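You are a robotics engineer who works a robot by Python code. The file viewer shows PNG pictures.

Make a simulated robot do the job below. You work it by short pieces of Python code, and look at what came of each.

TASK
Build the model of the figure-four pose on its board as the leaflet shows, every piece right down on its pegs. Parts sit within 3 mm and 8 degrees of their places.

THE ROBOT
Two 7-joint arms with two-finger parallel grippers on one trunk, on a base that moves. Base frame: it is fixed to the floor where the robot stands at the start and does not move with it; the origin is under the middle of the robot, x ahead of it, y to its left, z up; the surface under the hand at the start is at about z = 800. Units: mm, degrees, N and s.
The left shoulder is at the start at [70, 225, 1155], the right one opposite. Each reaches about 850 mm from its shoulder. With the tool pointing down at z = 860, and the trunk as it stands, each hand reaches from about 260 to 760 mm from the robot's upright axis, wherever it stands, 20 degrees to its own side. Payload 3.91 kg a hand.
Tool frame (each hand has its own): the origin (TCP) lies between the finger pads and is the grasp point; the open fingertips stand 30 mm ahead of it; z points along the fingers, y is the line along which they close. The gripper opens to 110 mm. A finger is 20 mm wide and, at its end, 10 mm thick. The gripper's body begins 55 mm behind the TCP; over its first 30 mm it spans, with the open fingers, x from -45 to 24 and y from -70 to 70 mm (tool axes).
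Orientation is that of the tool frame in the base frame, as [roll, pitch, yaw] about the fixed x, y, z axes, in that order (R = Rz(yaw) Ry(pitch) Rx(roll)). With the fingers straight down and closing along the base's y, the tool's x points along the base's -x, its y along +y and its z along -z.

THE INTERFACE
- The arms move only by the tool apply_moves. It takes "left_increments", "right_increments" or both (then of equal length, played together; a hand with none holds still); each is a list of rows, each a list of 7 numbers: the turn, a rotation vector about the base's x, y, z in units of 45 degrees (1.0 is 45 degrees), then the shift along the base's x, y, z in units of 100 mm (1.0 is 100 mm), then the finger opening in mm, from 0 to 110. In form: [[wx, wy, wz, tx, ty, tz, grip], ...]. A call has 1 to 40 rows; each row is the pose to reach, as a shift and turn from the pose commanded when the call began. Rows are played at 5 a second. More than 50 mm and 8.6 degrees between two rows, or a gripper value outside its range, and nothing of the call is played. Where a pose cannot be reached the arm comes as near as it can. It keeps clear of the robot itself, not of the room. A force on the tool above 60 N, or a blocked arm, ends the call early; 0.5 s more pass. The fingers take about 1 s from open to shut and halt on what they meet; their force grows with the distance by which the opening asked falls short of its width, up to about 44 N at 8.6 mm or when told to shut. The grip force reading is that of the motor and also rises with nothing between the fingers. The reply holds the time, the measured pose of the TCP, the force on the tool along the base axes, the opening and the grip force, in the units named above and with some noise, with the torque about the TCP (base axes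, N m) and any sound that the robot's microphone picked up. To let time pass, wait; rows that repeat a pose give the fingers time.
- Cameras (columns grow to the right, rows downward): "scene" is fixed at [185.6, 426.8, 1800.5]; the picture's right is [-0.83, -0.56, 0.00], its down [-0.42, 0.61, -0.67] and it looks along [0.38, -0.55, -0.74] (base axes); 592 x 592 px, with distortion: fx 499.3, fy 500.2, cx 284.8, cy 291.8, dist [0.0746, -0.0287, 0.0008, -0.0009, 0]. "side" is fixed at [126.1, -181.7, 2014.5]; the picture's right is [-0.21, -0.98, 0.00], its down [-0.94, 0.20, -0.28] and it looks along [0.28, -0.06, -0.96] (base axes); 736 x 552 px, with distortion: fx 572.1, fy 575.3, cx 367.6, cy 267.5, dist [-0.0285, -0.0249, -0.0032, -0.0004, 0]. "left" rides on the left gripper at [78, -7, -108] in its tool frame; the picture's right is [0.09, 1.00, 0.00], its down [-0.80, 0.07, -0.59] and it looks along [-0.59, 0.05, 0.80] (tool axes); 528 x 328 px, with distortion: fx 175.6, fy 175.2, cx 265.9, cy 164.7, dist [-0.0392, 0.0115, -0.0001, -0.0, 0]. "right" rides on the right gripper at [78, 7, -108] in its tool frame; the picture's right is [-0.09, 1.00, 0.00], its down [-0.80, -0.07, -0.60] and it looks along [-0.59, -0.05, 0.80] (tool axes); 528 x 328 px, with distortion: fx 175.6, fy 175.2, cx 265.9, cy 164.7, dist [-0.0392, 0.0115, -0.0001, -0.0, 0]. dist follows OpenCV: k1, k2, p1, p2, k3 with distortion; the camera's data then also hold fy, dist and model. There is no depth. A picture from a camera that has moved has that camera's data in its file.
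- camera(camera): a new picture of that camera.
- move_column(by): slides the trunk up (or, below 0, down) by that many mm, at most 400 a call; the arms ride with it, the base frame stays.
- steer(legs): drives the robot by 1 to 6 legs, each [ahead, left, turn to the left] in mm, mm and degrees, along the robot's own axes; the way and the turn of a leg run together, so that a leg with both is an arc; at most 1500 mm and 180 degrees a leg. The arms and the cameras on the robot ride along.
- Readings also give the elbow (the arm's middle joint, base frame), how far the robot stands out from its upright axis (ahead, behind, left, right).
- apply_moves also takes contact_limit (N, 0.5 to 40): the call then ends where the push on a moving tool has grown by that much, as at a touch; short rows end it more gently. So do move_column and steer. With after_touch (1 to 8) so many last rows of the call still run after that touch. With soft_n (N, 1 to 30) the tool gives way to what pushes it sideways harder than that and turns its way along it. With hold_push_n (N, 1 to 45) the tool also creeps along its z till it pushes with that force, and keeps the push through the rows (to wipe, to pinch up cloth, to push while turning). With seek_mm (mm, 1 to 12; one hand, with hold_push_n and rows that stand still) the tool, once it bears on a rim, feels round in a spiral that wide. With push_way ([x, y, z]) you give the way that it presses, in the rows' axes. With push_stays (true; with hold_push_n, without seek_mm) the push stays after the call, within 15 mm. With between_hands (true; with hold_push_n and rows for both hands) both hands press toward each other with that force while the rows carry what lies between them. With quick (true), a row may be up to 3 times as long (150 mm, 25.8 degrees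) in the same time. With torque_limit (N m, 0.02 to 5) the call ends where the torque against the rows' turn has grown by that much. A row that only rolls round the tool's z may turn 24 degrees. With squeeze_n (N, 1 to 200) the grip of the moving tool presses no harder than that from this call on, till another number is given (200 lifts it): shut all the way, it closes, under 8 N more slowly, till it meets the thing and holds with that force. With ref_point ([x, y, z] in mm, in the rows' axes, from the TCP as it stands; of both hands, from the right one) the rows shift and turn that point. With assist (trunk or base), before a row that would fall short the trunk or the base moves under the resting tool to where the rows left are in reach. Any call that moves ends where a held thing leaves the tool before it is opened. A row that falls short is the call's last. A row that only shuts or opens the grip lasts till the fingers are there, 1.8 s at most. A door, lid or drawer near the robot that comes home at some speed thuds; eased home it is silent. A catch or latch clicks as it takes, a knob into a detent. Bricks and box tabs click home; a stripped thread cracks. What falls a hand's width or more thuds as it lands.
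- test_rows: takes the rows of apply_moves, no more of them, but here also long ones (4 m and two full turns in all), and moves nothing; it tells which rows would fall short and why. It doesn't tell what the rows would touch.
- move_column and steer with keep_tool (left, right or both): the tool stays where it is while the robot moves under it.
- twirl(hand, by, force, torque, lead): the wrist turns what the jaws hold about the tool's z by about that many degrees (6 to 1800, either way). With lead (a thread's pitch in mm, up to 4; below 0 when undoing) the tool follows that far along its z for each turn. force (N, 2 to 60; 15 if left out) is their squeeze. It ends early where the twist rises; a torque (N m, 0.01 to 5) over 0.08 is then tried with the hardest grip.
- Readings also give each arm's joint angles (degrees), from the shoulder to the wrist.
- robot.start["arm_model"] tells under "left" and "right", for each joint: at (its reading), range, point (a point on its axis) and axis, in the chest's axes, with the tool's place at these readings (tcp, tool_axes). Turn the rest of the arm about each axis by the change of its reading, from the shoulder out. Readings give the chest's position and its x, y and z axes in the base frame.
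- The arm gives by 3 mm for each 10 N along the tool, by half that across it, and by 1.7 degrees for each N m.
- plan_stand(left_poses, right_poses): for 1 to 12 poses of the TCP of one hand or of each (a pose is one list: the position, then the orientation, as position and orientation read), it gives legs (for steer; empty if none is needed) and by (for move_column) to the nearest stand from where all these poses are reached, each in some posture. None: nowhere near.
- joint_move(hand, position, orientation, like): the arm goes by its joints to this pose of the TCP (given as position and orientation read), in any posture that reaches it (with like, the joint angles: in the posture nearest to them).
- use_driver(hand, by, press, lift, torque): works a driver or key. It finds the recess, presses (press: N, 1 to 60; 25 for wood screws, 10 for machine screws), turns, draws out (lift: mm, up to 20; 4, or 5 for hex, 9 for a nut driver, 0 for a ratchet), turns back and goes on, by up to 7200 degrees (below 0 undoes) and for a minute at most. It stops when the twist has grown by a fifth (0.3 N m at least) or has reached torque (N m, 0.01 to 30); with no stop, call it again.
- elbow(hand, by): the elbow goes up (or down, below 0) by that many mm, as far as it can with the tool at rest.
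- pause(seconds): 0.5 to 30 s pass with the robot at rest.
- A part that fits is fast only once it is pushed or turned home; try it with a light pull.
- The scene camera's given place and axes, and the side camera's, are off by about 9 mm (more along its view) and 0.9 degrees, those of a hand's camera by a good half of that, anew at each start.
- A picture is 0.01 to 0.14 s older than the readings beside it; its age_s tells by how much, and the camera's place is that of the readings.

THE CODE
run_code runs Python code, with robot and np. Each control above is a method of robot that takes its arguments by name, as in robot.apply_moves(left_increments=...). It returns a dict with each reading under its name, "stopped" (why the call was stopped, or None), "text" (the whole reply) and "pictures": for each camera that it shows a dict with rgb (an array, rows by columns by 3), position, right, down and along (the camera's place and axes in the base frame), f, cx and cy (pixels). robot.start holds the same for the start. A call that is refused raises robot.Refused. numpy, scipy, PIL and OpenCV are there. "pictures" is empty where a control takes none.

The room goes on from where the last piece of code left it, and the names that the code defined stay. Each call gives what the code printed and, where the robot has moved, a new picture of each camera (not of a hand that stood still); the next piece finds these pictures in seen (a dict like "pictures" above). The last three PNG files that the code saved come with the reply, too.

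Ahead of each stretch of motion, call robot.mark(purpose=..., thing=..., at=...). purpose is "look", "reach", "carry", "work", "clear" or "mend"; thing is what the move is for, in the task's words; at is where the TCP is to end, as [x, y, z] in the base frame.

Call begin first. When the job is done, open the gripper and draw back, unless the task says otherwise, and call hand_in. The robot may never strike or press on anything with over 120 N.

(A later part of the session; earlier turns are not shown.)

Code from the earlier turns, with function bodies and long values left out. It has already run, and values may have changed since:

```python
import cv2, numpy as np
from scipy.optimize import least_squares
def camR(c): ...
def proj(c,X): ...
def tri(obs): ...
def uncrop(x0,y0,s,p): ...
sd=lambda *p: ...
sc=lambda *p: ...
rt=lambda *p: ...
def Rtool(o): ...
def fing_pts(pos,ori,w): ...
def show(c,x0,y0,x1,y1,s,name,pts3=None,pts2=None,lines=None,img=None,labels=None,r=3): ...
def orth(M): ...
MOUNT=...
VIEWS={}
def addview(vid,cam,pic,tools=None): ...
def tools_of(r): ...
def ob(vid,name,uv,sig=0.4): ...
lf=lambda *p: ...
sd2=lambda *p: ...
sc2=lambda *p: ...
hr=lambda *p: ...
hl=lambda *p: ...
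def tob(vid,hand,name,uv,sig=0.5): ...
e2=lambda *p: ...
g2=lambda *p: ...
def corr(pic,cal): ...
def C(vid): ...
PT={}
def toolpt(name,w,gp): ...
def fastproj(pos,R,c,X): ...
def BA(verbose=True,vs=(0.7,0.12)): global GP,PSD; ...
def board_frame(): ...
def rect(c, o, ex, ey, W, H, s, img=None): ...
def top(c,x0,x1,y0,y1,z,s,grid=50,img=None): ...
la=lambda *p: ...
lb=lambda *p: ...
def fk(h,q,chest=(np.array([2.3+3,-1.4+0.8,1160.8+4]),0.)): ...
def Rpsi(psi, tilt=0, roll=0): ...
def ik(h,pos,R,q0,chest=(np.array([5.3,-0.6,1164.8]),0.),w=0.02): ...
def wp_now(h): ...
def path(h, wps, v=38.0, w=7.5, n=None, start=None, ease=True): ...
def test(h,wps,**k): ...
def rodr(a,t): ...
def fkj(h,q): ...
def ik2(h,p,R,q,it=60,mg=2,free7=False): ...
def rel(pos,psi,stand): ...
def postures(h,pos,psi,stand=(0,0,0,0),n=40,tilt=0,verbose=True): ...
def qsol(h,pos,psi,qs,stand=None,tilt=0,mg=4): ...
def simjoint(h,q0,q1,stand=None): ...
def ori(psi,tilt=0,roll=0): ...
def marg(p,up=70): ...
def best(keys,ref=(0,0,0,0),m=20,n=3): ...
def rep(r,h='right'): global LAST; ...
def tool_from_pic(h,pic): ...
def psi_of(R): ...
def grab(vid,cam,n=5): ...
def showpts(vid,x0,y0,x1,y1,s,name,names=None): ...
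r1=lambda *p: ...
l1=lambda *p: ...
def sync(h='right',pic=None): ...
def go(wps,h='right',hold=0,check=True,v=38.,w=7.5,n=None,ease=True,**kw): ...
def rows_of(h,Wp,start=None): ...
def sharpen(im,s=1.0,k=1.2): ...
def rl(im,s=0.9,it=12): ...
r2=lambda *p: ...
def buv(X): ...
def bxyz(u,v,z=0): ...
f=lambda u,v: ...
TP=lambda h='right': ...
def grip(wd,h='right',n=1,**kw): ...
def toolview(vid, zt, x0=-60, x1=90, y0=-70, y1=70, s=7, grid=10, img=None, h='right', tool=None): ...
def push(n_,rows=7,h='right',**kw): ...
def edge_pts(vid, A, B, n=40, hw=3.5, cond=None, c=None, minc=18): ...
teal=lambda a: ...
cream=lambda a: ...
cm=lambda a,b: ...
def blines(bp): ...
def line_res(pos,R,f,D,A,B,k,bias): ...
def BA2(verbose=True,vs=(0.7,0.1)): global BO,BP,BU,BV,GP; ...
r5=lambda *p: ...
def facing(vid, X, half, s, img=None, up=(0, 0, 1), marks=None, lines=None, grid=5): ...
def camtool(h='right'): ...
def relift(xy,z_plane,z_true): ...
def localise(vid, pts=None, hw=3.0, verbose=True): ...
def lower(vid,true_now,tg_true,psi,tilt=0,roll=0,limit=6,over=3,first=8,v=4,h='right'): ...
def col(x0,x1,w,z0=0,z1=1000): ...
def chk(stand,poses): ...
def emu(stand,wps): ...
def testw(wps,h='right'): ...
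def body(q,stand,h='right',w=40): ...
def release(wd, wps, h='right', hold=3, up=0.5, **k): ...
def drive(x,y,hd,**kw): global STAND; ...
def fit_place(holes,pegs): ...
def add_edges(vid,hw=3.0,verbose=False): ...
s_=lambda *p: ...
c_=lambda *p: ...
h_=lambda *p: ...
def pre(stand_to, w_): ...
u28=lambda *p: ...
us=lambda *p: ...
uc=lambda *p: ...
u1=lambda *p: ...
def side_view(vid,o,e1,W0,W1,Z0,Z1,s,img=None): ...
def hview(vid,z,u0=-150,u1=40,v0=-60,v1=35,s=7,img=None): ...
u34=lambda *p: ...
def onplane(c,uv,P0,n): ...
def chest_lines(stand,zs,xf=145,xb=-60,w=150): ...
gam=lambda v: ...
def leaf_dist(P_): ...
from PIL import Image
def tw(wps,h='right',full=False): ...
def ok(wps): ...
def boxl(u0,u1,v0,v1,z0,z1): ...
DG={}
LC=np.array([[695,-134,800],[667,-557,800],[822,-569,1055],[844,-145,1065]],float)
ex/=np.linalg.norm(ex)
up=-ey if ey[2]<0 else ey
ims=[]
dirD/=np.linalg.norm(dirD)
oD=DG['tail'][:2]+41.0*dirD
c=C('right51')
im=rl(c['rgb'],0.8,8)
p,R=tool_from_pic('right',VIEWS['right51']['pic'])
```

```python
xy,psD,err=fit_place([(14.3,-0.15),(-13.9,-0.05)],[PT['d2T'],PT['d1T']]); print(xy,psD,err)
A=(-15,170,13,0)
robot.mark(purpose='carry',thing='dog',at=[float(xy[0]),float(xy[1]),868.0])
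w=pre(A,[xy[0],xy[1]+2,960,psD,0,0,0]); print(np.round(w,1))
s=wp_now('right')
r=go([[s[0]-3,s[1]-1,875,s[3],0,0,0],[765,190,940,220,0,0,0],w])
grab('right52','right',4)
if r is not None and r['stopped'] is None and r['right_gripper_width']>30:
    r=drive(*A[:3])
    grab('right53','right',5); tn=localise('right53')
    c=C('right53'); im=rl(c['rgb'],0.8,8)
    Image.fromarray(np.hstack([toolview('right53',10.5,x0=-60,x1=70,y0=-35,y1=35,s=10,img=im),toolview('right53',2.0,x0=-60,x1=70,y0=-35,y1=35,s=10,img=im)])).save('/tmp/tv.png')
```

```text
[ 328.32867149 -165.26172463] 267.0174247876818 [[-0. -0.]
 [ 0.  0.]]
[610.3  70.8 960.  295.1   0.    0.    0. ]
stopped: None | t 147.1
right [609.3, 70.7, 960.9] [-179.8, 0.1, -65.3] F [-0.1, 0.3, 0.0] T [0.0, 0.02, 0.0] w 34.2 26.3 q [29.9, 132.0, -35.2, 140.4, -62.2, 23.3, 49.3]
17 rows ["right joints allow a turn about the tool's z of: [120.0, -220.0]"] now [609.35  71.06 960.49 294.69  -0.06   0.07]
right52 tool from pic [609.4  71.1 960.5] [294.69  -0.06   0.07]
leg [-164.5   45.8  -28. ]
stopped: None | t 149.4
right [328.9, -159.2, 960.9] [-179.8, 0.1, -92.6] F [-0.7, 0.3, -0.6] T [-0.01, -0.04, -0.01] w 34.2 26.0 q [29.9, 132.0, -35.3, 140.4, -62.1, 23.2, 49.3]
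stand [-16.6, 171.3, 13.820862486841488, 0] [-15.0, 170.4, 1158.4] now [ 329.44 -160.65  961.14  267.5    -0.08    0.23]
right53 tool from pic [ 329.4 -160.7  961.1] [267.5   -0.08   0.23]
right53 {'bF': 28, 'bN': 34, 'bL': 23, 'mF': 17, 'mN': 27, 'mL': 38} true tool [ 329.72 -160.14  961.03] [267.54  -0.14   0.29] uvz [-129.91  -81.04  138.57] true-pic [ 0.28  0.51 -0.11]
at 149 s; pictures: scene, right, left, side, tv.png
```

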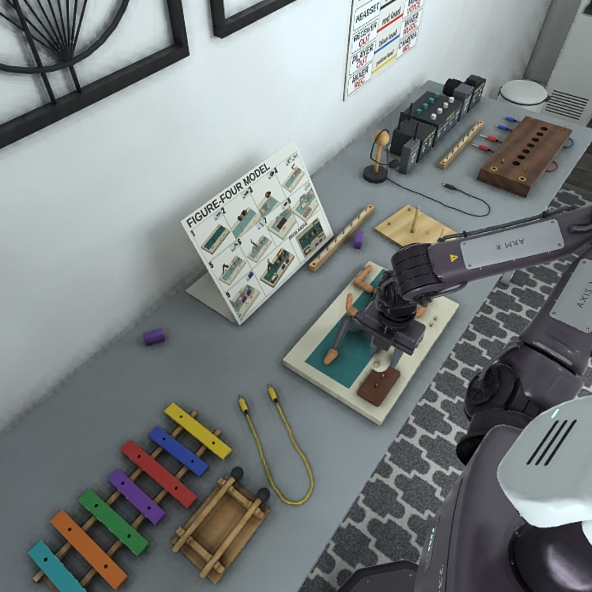

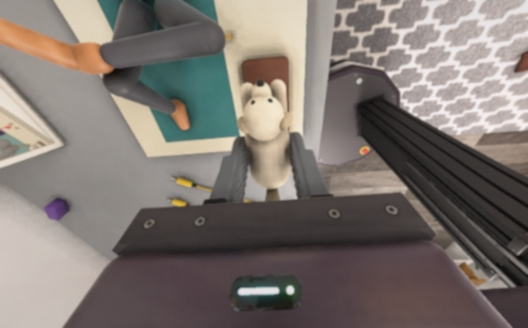

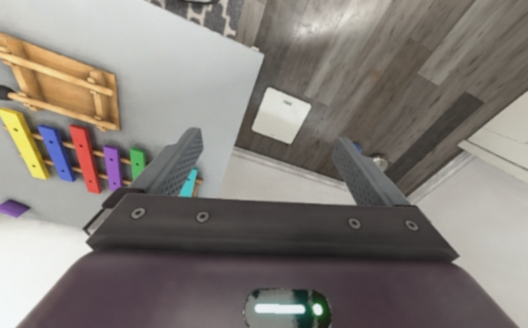

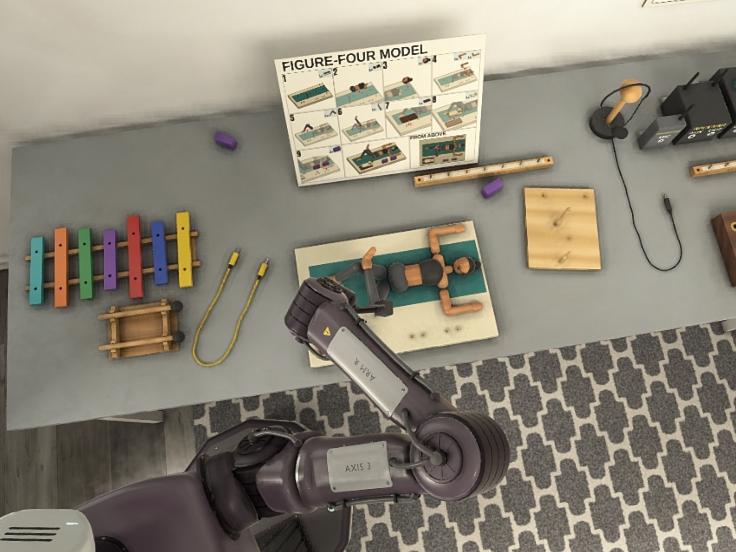

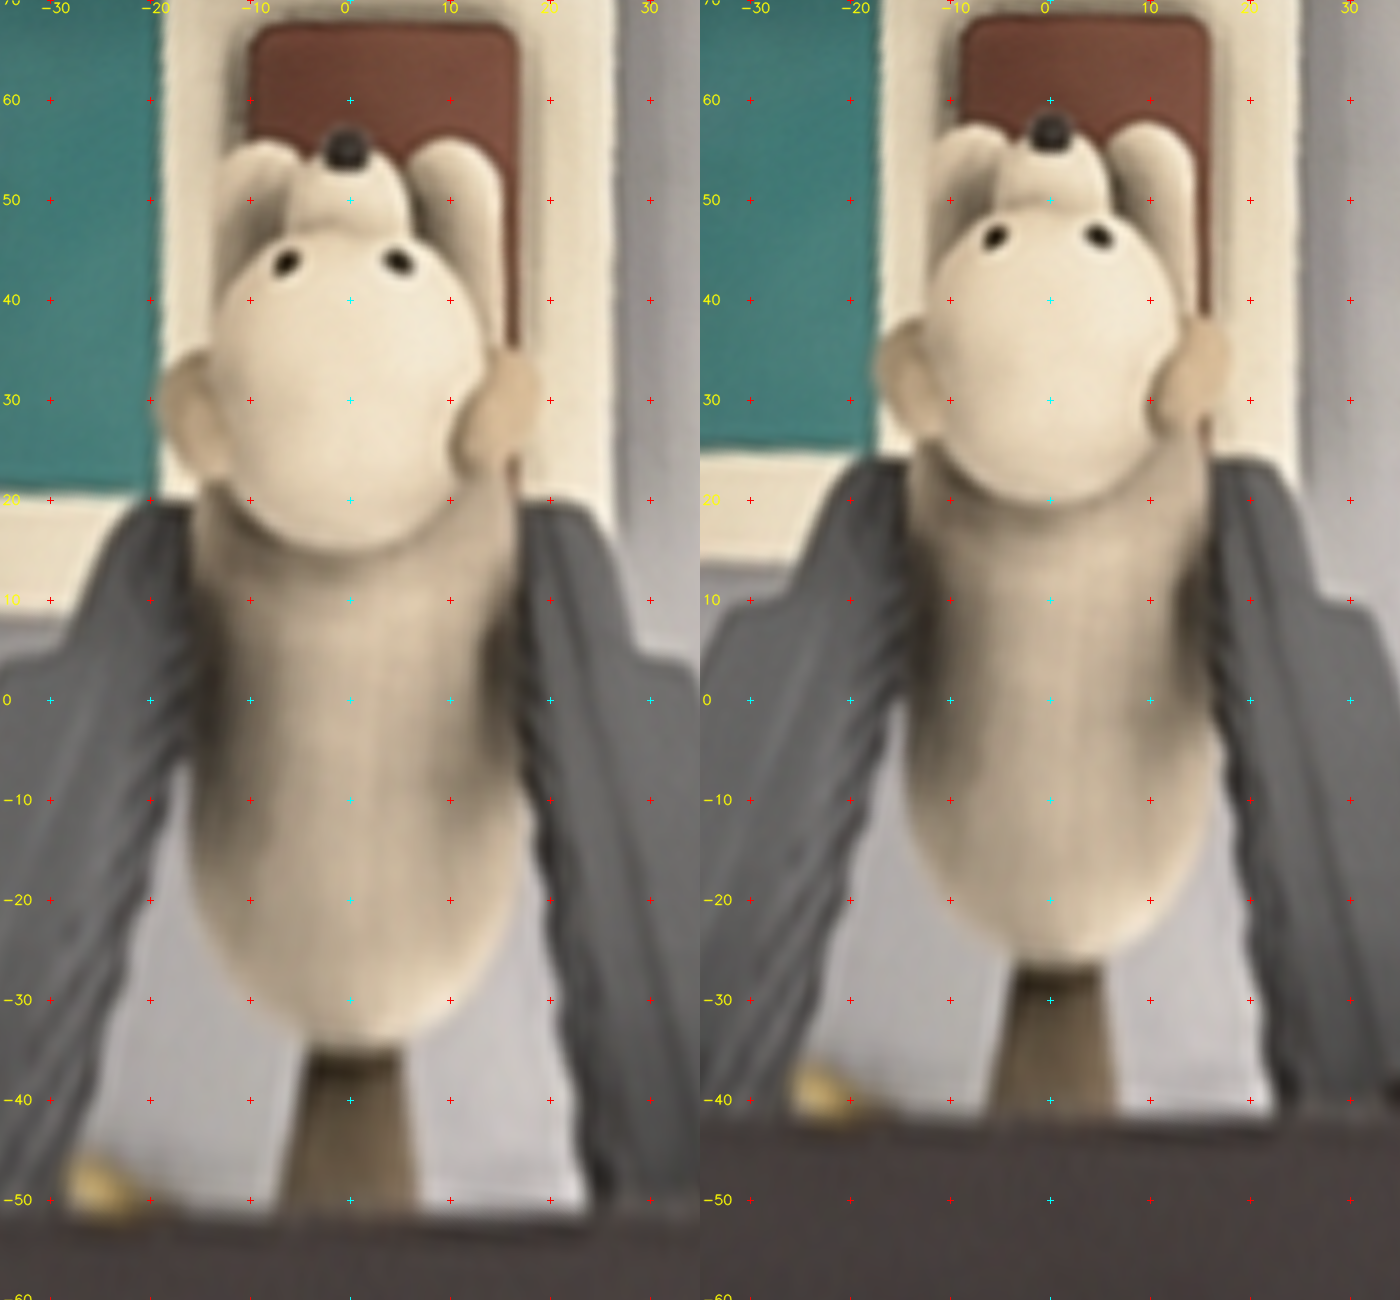

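```python
p0,R0=tool_from_pic('right',VIEWS['right53']['pic']); off=p0-tn[0]; eo=(psi_of(R0)-psi_of(tn[1])+180)%360-180; print(off,eo)
psD=267.15
r=go([[xy[0]+0.5,xy[1]+0.2,920,psD,0,0,0],[xy[0]+0.5,xy[1]+0.2,891,psD,0,0,0]],v=26)
grab('right54','right',5); tn=localise('right54')
print('target uv',buv(np.r_[xy,868]))
```

```text
[-0.27657121 -0.50919879  0.1068305 ] [-0.04168201  0.06129971 -0.06270405]
stopped: None | t 150.8
right [328.8, -165.3, 889.5] [179.8, 0.1, -93.1] F [0.1, -0.2, 0.3] T [0.03, 0.02, -0.03] w 34.2 25.9 q [23.7, 124.0, -44.5, 137.9, -56.4, 9.3, 47.8]
5 rows ["right joints allow a turn about the tool's z of: [120.0, -220.0]"] now [ 329.17 -163.93  890.61  267.1    -0.23    0.01]
right54 tool from pic [ 329.2 -163.9  890.6] [267.1   -0.23   0.01]
right54 {'bF': 16, 'bN': 29, 'bL': 23, 'mF': 15, 'mN': 29, 'mL': 34} true tool [ 329.67 -165.25  890.5 ] [267.06  -0.16  -0.03] uvz [-124.8   -80.84   68.04] true-pic [ 0.5  -1.33 -0.11]
target uv [-124.7303177   -82.18035742   45.5404367 ]
at 151 s; pictures: scene, right, side
```

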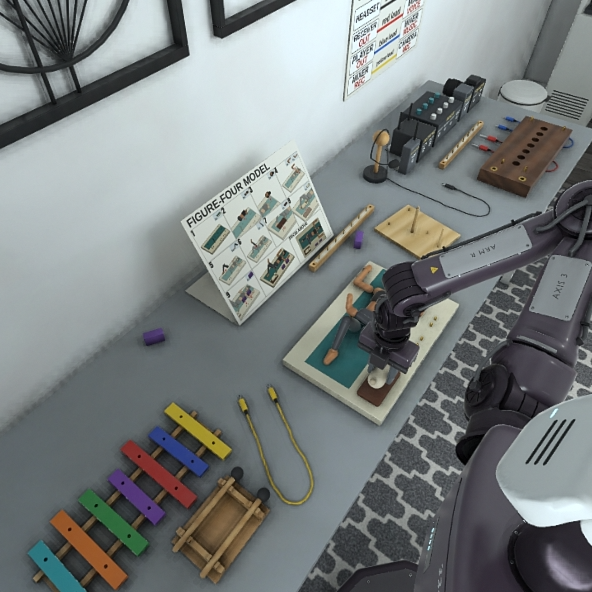

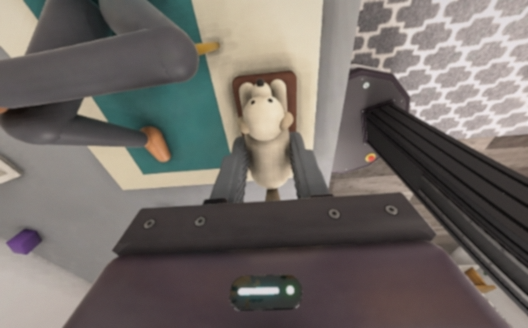

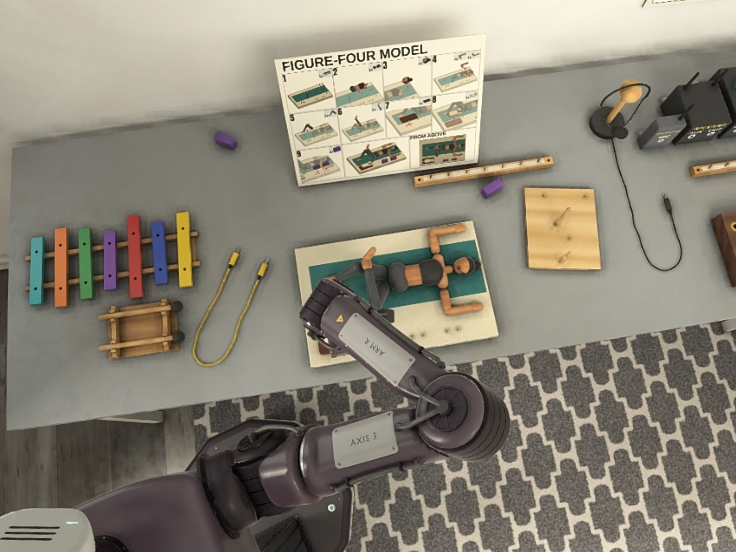

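```python
r=lower('right54',tn,[xy[0],xy[1],868.0],psD,0,0,first=5,limit=5)
grab('right55','right',5); tn=localise('right55')
c=C('right55'); im=rl(c['rgb'],0.8,8)
Image.fromarray(np.hstack([toolview('right55',10.5,x0=-60,x1=70,y0=-35,y1=35,s=10,img=im),toolview('right55',35,x0=-60,x1=70,y0=-35,y1=35,s=10,img=im)])).save('/tmp/tv.png')
```

```text
stopped: stopped in row 9 (right hand): the force on the tool changed by as much as was asked; the commanded pose now lies on the row's line, as far along as the tool got | t 153.1
right [328.5, -164.8, 866.8] [179.9, 0.1, -93.1] F [0.0, -0.8, 0.8] T [-0.01, -0.04, 0.0] w 34.2 26.4 q [21.5, 120.9, -46.7, 136.8, -54.6, 5.0, 47.2]
9 rows ["right joints allow a turn about the tool's z of: [120.0, -230.0]", "stopped in row 9 (right hand): the force on the tool changed by as much as was asked; the commanded pose now lies on the row's line, as far along as the tool got"] now [ 328.23 -165.17  867.64  266.96   -0.17    0.05]
right55 tool from pic [ 328.2 -165.2  867.6] [266.96  -0.17   0.05]
right55 {'bF': 14, 'bN': 28, 'bL': 28, 'mF': 13, 'mN': 28, 'mL': 34} true tool [ 328.93 -164.87  868.19] [267.02  -0.16  -0.03] uvz [-125.15  -81.6    45.73] true-pic [0.69 0.29 0.55]
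at 153 s; pictures: scene, right, side, tv.png
```

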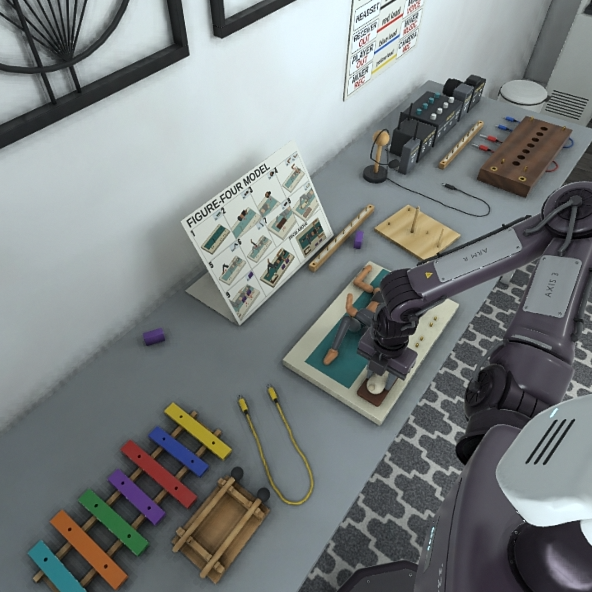

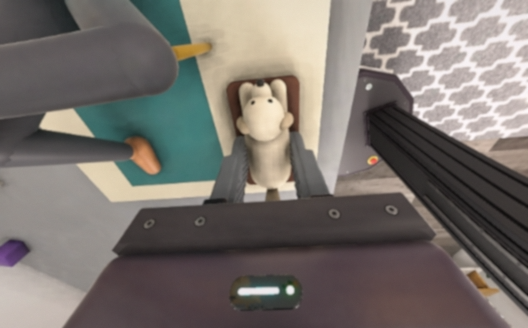

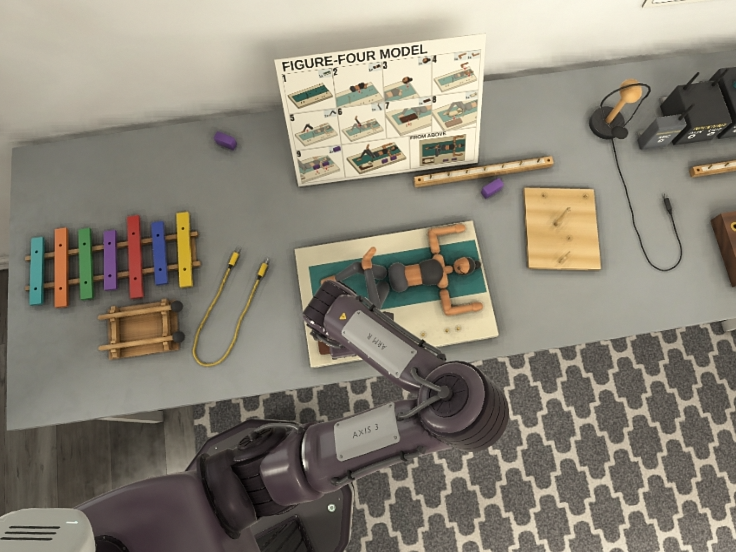

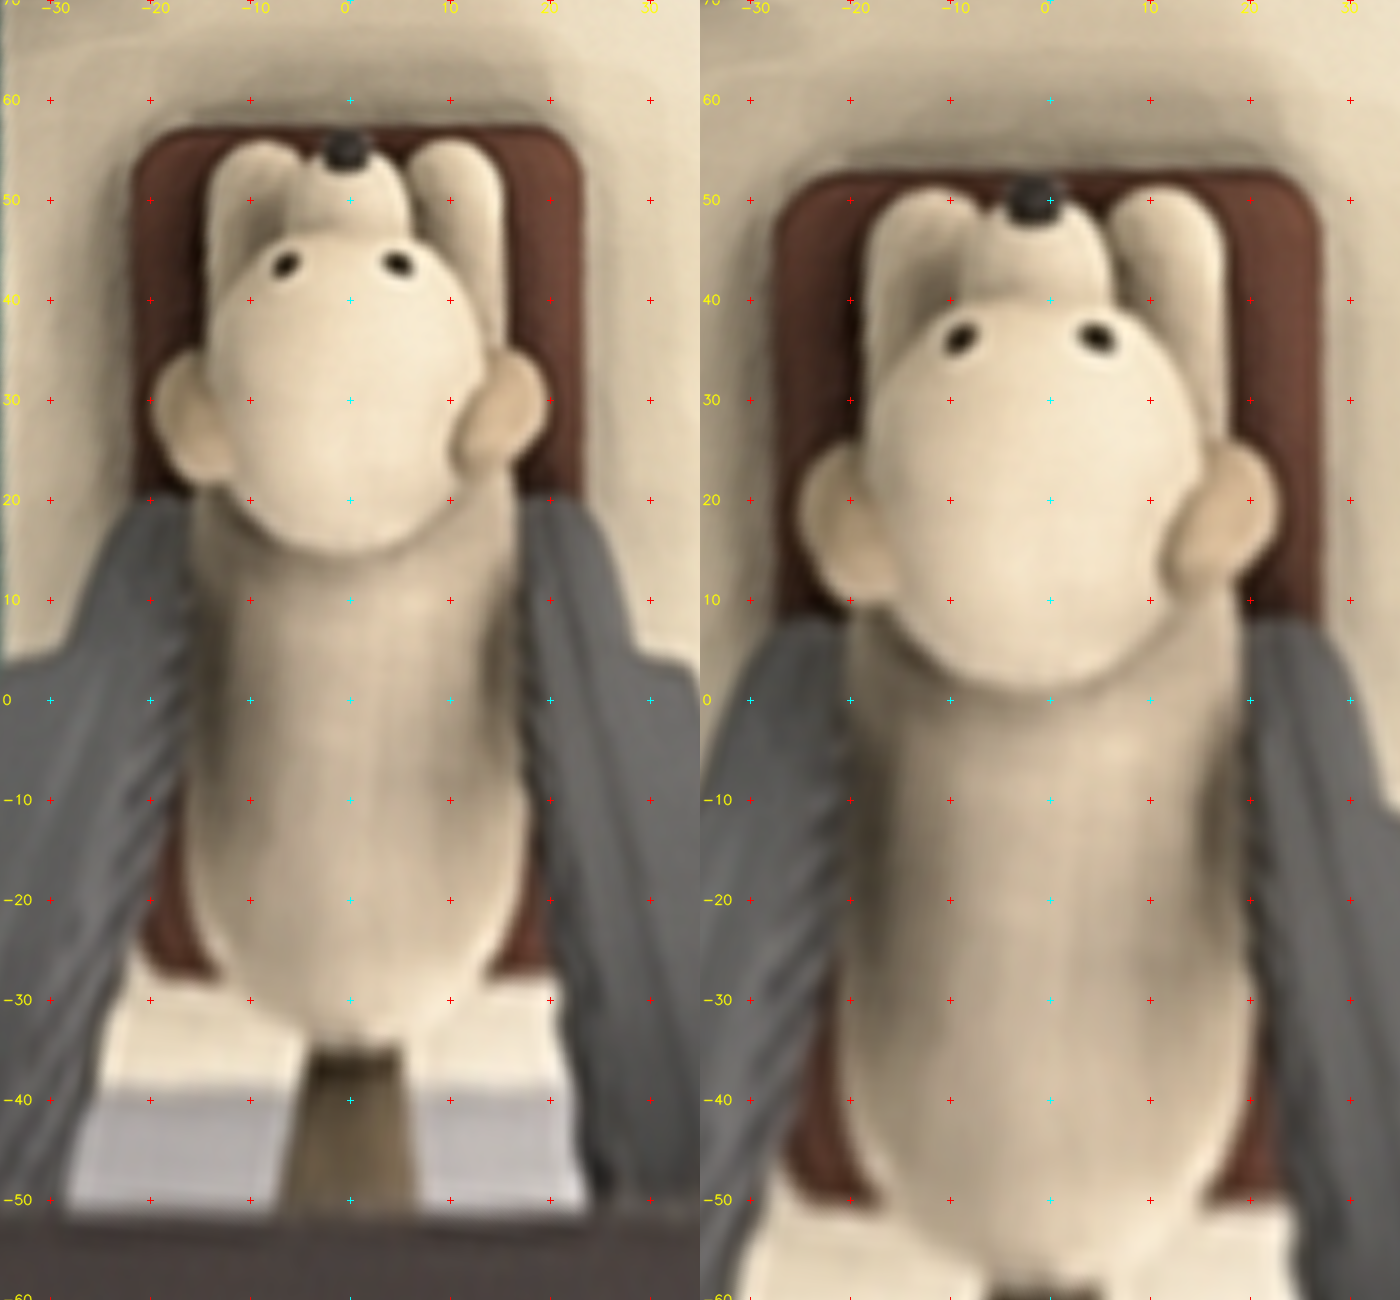

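```python
ims=[]
for vid in ['side_b','scene_b','right49','right50']:
    c=C(vid); im=rl(c['rgb'],0.7,8)
    ims.append(facing(vid,[843,15,816],45,5,img=im)[0])
a=np.hstack(ims); ims=[]
for vid in ['side_b','scene_b','right28','right40']:
    c=C(vid); im=rl(c['rgb'],0.7,8)
    ims.append(facing(vid,[593,-565,816],45,5,img=im)[0])
Image.fromarray(np.vstack([a,np.hstack(ims)])).save('/tmp/t.png')
for nm,X in (('b1',[843,15,816]),('b2',[593,-565,816])):
    out=[]
    for v in VIEWS:
        c=C(v); d=camR(c)@(np.array(X)-c['position'])
        if d[2]<30 or VIEWS[v]['cam'] not in MOUNT: continue
        u=proj(c,[X])[0]
        if 10<u[0]<518 and 10<u[1]<215: out.append((round(float(np.linalg.norm(d))),v,np.round(u).tolist()))
    print(nm,sorted(out)[:12])
```

```text
b1 [(131, 'right18', [179.0, 55.0]), (132, 'right17', [181.0, 58.0]), (173, 'right16', [203.0, 53.0]), (334, 'right49', [122.0, 117.0]), (338, 'right15', [197.0, 194.0]), (451, 'right48', [361.0, 211.0]), (632, 'right53', [57.0, 210.0]), (649, 'right44', [68.0, 200.0])]
b2 [(247, 'right12', [15.0, 13.0]), (291, 'right43', [244.0, 88.0]), (311, 'right29', [266.0, 213.0]), (311, 'right30', [266.0, 214.0]), (323, 'right40', [324.0, 136.0]), (338, 'right14', [75.0, 109.0]), (359, 'right28', [267.0, 185.0]), (454, 'right1', [160.0, 163.0]), (503, 'right0', [234.0, 208.0]), (547, 'right48', [61.0, 193.0])]
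at 153 s; pictures: t.png
```

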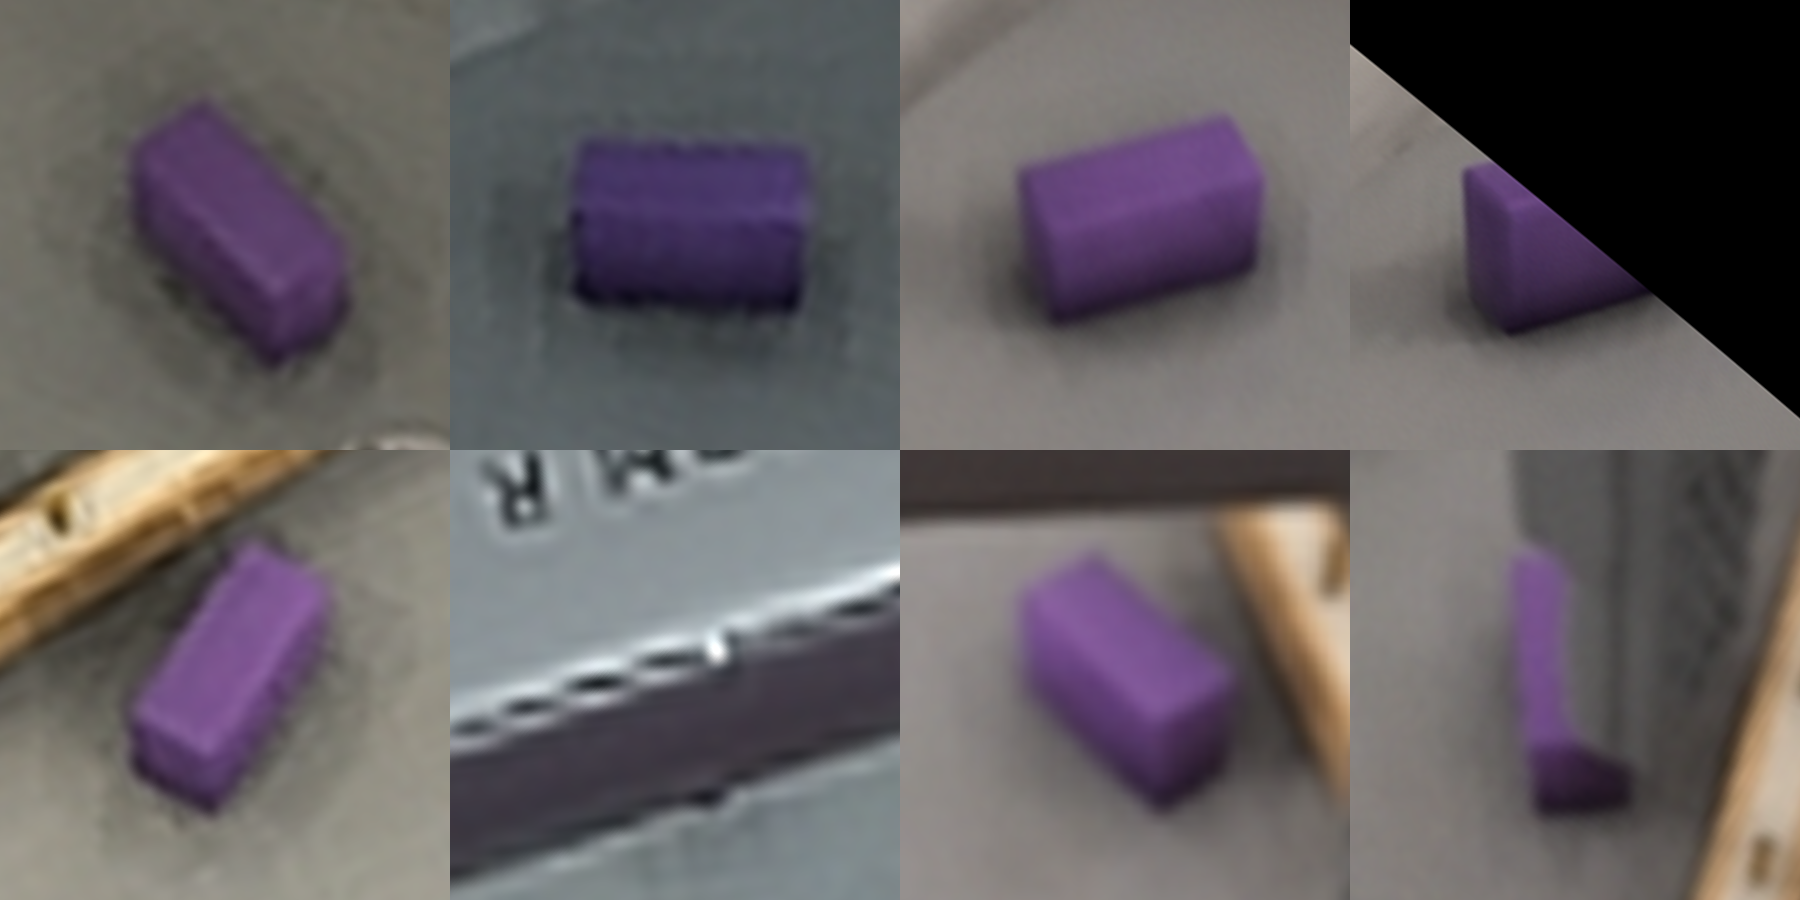

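```python
from scipy.spatial import ConvexHull
def sil(vid,X,half=45,s=4):
    c=C(vid); im,mp=facing(vid,X,half,s); f=im.astype(float)
    pu=cv2.GaussianBlur(((f[...,0]+f[...,2])/2-f[...,1])/(f.mean(2)+15),(0,0),1.0)
    n=pu.shape[0]; hi=np.percentile(pu[n//2-25:n//2+25,n//2-25:n//2+25],40); lo=np.median(np.r_[pu[:20].ravel(),pu[-20:].ravel()])
    # chroma, not ratio, sets the edge
    ch=cv2.GaussianBlur((f[...,0]+f[...,2])/2-f[...,1],(0,0),1.0); ch-=np.median(np.r_[ch[:20].ravel(),ch[-20:].ravel()])
    m0=(pu>(hi+lo)/2).astype(np.uint8); core=cv2.erode(m0,np.ones((15,15),np.uint8))
    wloc=cv2.GaussianBlur(ch*core,(0,0),8)/(cv2.GaussianBlur(core.astype(float),(0,0),8)+1e-6)
    m=((ch>0.5*wloc)&(cv2.dilate(m0,np.ones((11,11),np.uint8))>0)).astype(np.uint8)|core
    cs=max(cv2.findContours(m,cv2.RETR_EXTERNAL,cv2.CHAIN_APPROX_NONE)[0],key=len)[:,0].astype(float)[::3]
    X=np.array(X,float); d=X-c['position']; D=np.linalg.norm(d); d/=D; e1=np.cross(d,(0,0,1)); e1/=np.linalg.norm(e1); e2=np.cross(d,e1); o=X-half*e1-half*e2
    def to(P):
        r=P-c['position']; r=c['position']+r*(D/(r@d))[:,None]; return np.stack([(r-o)@e1,(r-o)@e2],1)
    return dict(pts=cs/s,to=to,im=im,s=s)
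def boxc(p,z0,r=0):
    x,y,a,L,W,H=p; a=np.radians(a); R=np.array([[np.cos(a),-np.sin(a),0],[np.sin(a),np.cos(a),0],[0,0,1]])
    return np.array([[sx*(L/2-r),sy*(W/2-r),H/2+sz*(H/2-r)] for sx in(-1,1) for sy in(-1,1) for sz in(-1,1)])@R.T+[x,y,z0]
def hull_d(Q,P):
    h=ConvexHull(Q); V=Q[h.vertices]; Vn=np.roll(V,-1,0); E=Vn-V
    t=np.clip(((P[:,None]-V)*E).sum(2)/(E*E).sum(1),0,1); d=np.linalg.norm(P[:,None]-(V+t[...,None]*E),axis=2).min(1)
    ins=((P@h.equations[:,:2].T+h.equations[:,2]).max(1)<0); return np.where(ins,-d,d)
def fitbox(vids,p0,z0=800.3,r=2.0,fix=None,shift=0.7,name='/tmp/t.png'):
    S={v:sil(v,[p0[0],p0[1],z0+16]) for v in vids}
    def res(q):
        p=q[:6]; out=[]
        for i,v in enumerate(vids):
            sh=q[6+2*i:8+2*i]; rr=hull_d(S[v]['to'](boxc(p,z0,r))+sh,S[v]['pts'])-r
            out+= [rr/np.sqrt(len(rr))*8/0.5,sh/shift]
        if fix is not None: out.append((p[3:6]-np.array(fix))/0.05)
        return np.concatenate(out)
    so=least_squares(res,np.r_[p0,np.zeros(2*len(vids))],loss='soft_l1',f_scale=1.0); p=so.x[:6]; print(np.round(p,2),np.round(so.x[6:],1))
    ims=[]
    for i,v in enumerate(vids):
        im=S[v]['im'].copy(); s=S[v]['s']; Q=(S[v]['to'](boxc(p,z0))+so.x[6+2*i:8+2*i])*s
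        for a_,b_ in [(0,1),(2,3),(4,5),(6,7),(0,2),(1,3),(4,6),(5,7),(0,4),(1,5),(2,6),(3,7)]: cv2.line(im,tuple(np.round(Q[a_]*16).astype(int)),tuple(np.round(Q[b_]*16).astype(int)),(0,255,255),1,cv2.LINE_AA,4)
        for q in S[v]['pts']*s: im[int(q[1]),int(q[0])]=(255,255,0)
        ims.append(im)
    return p,np.hstack(ims)
B1,i1=fitbox(['side_b','scene_b','right49','right16','right17'],[843,15,240,46,20,30])
B2,i2=fitbox(['side_b','side0','scene0','right28','right14'],[593,-565,117,46,20,30])
Image.fromarray(np.vstack([i1,i2])).save('/tmp/t.png')
```

```text
[842.88  11.83 234.46  45.69  19.3   28.82] [-0.3  0.   0.4  0.2  1.7 -0.4 -0.7 -0.5  0.4 -0.1]
[ 592.94 -565.32  109.85   45.24   20.47   28.74] [ 0.6 -0.5  0.5 -0.4  0.5 -0.4 -0.4 -0.6  0.6 -0.3]
at 153 s; pictures: t.png
```

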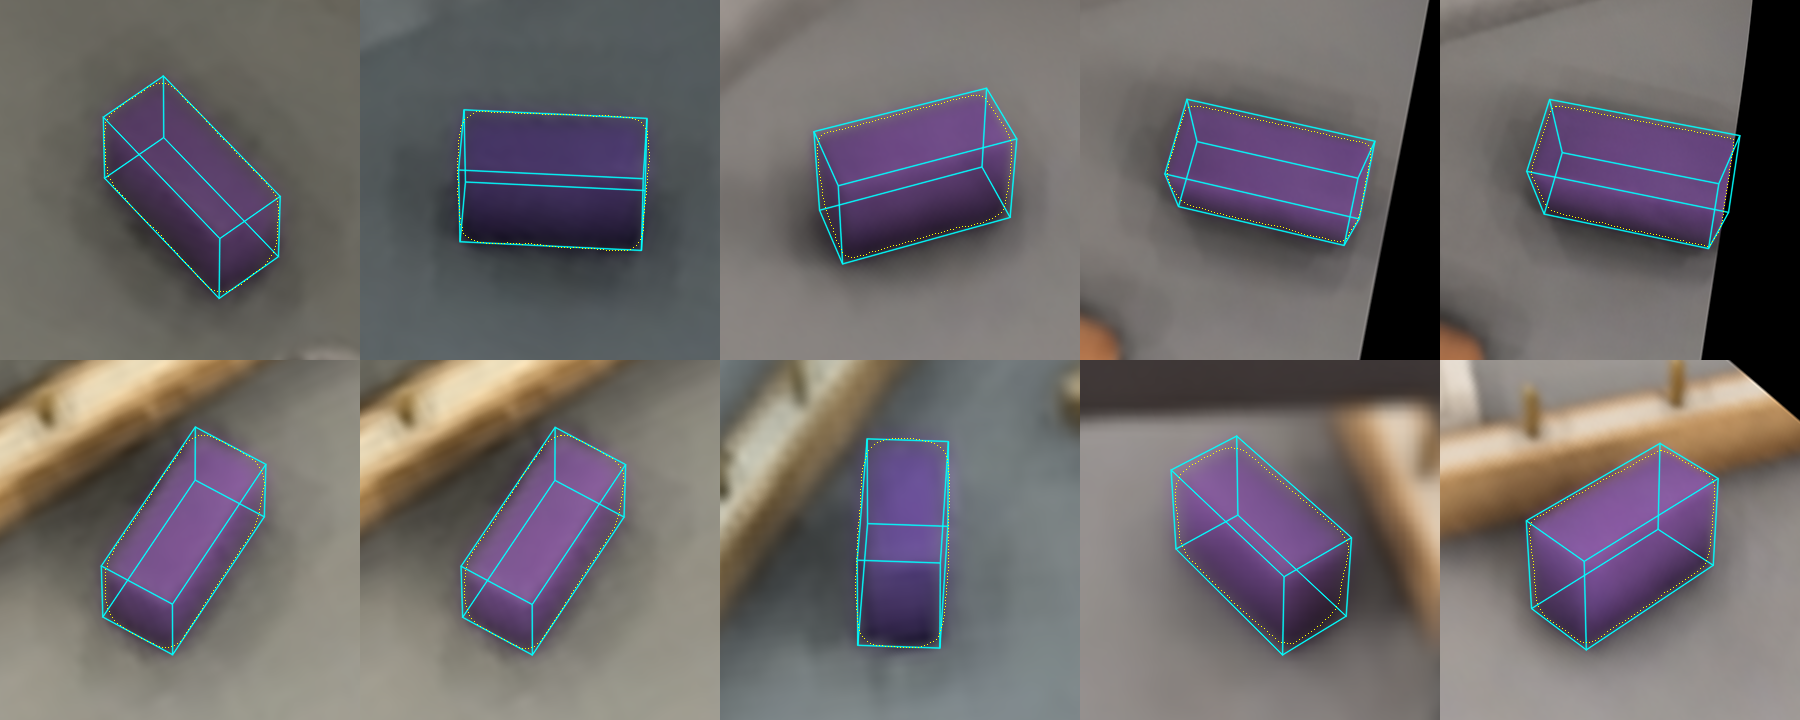

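```python
grab('scene_c','scene',6)
p,R=tn
def tb(x0,x1,y0,y1,z): return np.array([p+R@[x,y,z] for x,y in [(x0,y0),(x1,y0),(x1,y1),(x0,y1),(x0,y0)]])
c=C('scene_c'); im=rl(c['rgb'],0.7,8)
a,_=facing('scene_c',p+[0,0,110],150,3,img=im); b,_=facing('scene_c',p+[0,0,110],150,3,img=im,lines=[tb(-24,24,-58,58,-55),tb(-45,24,-70,70,-85)])
Image.fromarray(np.hstack([a,b])).save('/tmp/t.png')
Image.fromarray(np.hstack([top(C(v),780,1000,-100,120,800.3,2.7,20) for v in ['right49','side_b','scene_b']])).save('/tmp/t2.png')
```

```text
at 153 s; pictures: t.png, t2.png
```

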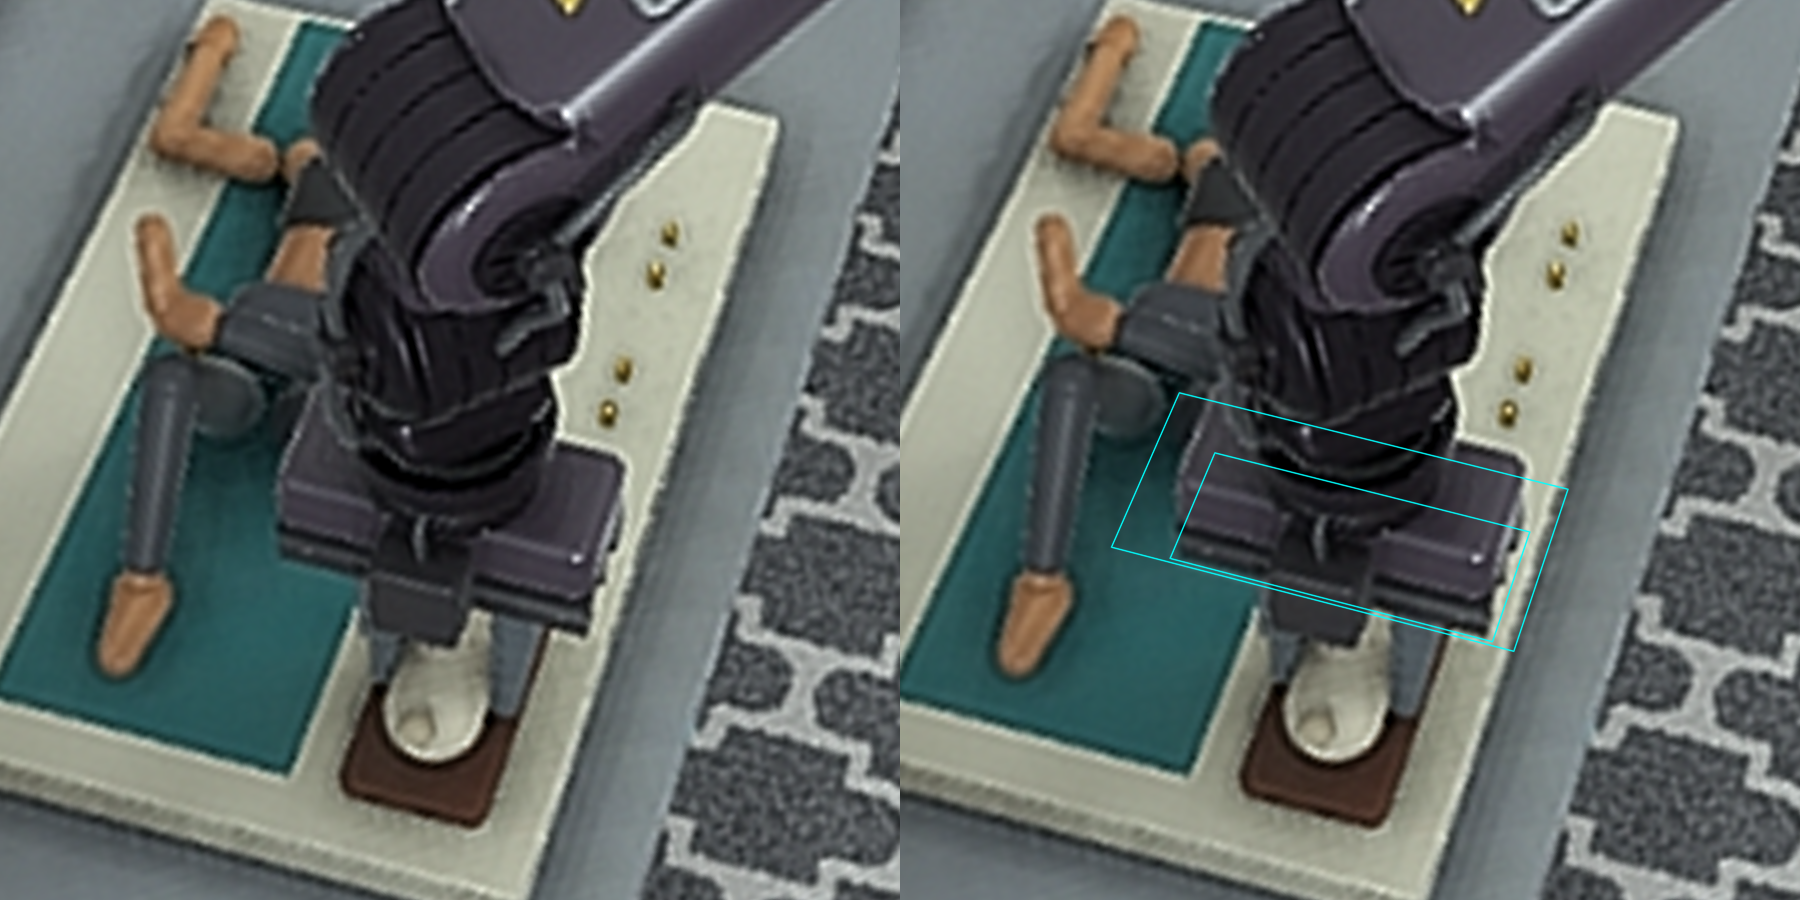

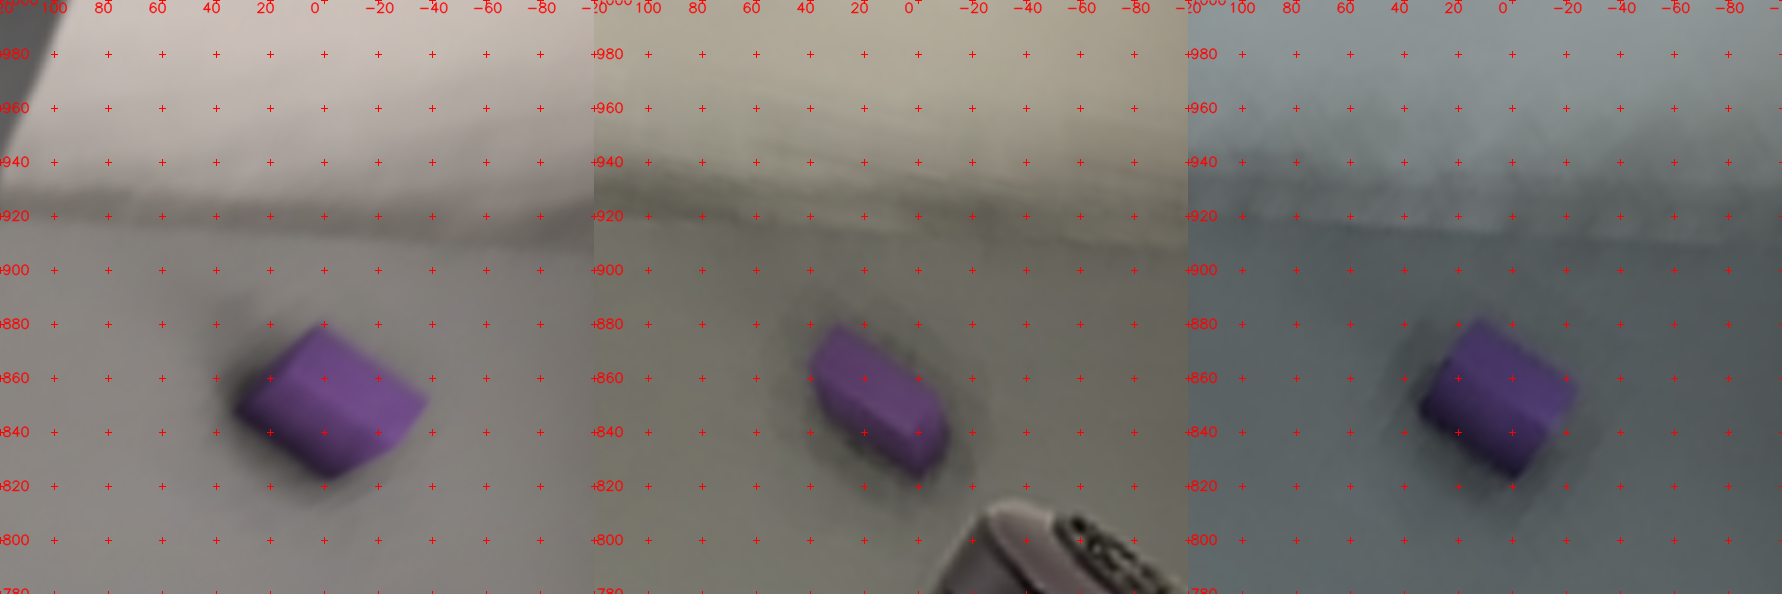

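```python
print(np.round(tool_from_pic('right',VIEWS['right17']['pic'])[0]),psi_of(tool_from_pic('right',VIEWS['right17']['pic'])[1]))
s=wp_now('right')
lead=[[s[0],s[1],930,s[3],0,0,50],[400,-150,970,260,0,0,50]]
for st in [(130,130,25,0),(130,110,28,0),(120,140,28,0),(150,130,22,0),(100,140,30,0),(140,90,28,0),(140,160,20,0)]:
    tg=[843,12,842,234.5]
    w=emu(st,[[tg[0]-60,tg[1]-20,960,tg[3],0,0,0],[tg[0],tg[1],900,tg[3],0,0,0],[*tg,0,0,0],[tg[0]+10,tg[1]+5,tg[2]-4,tg[3],0,0,0]])
    g,t=ok(lead+w); p,ps=rel(tg[:3],tg[3],st); print(st,np.round(p[:2]).tolist(),'OK' if g else t[29:100])
P1=(PT['b1']+PT['b2'])/2 if 'b1' in PT else None
print([k for k in PT if k.startswith('b')],P1)
for st in [(30,0,0,0),(0,0,10,0),(0,-40,10,0),(20,-20,5,0),(10,20,10,0),(-20,-20,15,0),(30,30,5,0),(20,0,8,0),(0,-70,5,0)]:
    o=[]
    for tg in ([300,-320,864,267.3],[593,-565,842,289.9],[296,-395,864,267.3]):
        w=emu(st,[[tg[0],tg[1],985 if tg[0]<400 else 930,tg[3],0,0,0],[tg[0],tg[1],900,tg[3],0,0,0],[*tg,0,0,0],[tg[0]+(10 if tg[0]>400 else -10),tg[1],tg[2]-4,tg[3],0,0,0]])
        g,t=ok(lead+w); p,ps=rel(tg[:3],tg[3],st); o.append((np.round(p[:2]).tolist(),'OK' if g else t[29:70]))
    print(st,o)
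```

```text
[839. 100. 833.] [239.99586555   0.10496152  -0.0591268 ]
(130, 130, 25, 0) [591.0, -408.0] row 5, 6 (row 5: joint 1, 2 at its end (1 is at the shoulder); short by
(130, 110, 28, 0) [578.0, -421.0] row 6 (row 6: joint 1, 2 at its end (1 is at the shoulder); short by 13
(120, 140, 28, 0) [573.0, -452.0] row 6 (row 6: joint 1, 2 at its end (1 is at the shoulder); short by 10
(150, 130, 22, 0) [593.0, -369.0] row 5, 6 (row 5: joint 1, 2 at its end (1 is at the shoulder); short by
(100, 140, 30, 0) [574.0, -482.0] row 6 (row 6: joint 1, 2 at its end (1 is at the shoulder); short by 13
(140, 90, 28, 0) [579.0, -399.0] row 6 (row 6: joint 1, 2 at its end (1 is at the shoulder); short by 14
(140, 160, 20, 0) [605.0, -380.0] row 4, 5, 6 (row 4: joint 1, 2 at its end (1 is at the shoulder); short
['b1', 'b2', 'b3', 'b4', 'ballN', 'ballF'] [ 300.39712801 -319.20334516  828.36727954]
(30, 0, 0, 0) [([265.0, -320.0], 'row 3, 4, 5, 6 (row 3: joint 4, 5 at its '), ([558.0, -565.0], 'row 5, 6 (row 5: joint 1, 2 at its end (1'), ([261.0, -395.0], 'OK')]
(0, 0, 10, 0) [([235.0, -367.0], 'row 3, 4, 5, 6 (row 3: joint 4, 5 at its '), ([481.0, -659.0], 'row 6 (row 6: joint 1 at its end (1 is at'), ([218.0, -440.0], 'OK')]
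(0, -40, 10, 0) [([242.0, -328.0], 'row 3, 4, 5, 6 (row 3: joint 4, 5 at its '), ([488.0, -620.0], 'OK'), ([225.0, -401.0], 'OK')]
(20, -20, 5, 0) [([247.0, -323.0], 'row 3, 4, 5, 6 (row 3: joint 4, 5 at its '), ([518.0, -593.0], 'OK'), ([237.0, -398.0], 'OK')]
(10, 20, 10, 0) [([221.0, -385.0], 'row 3, 4, 5, 6 (row 3: joint 4, 5 at its '), ([467.0, -677.0], 'row 6 (row 6: joint 1 at its end (1 is at'), ([204.0, -458.0], 'OK')]
(-20, -20, 15, 0) [([226.0, -373.0], 'row 3, 4, 5, 6 (row 3: joint 4, 5 at its '), ([446.0, -685.0], 'OK'), ([203.0, -444.0], 'OK')]
(30, 30, 5, 0) [([233.0, -372.0], 'row 3, 4, 5, 6 (row 3: joint 4, 5 at its '), ([504.0, -642.0], 'row 5, 6 (row 5: joint 1 at its end (1 is'), ([223.0, -447.0], 'OK')]
(20, 0, 8, 0) [([227.0, -356.0], 'row 3, 4, 5, 6 (row 3: joint 4 at its end'), ([483.0, -639.0], 'OK'), ([213.0, -430.0], 'OK')]
(0, -70, 5, 0) [([272.0, -275.0], 'row 3, 4, 5, 6 (row 3: joint 4, 5 at its '), ([542.0, -545.0], 'OK'), ([261.0, -350.0], 'row 4 (row 4: joint 4, 5 at its end (1 is')]
at 153 s; pictures: scene, side
```

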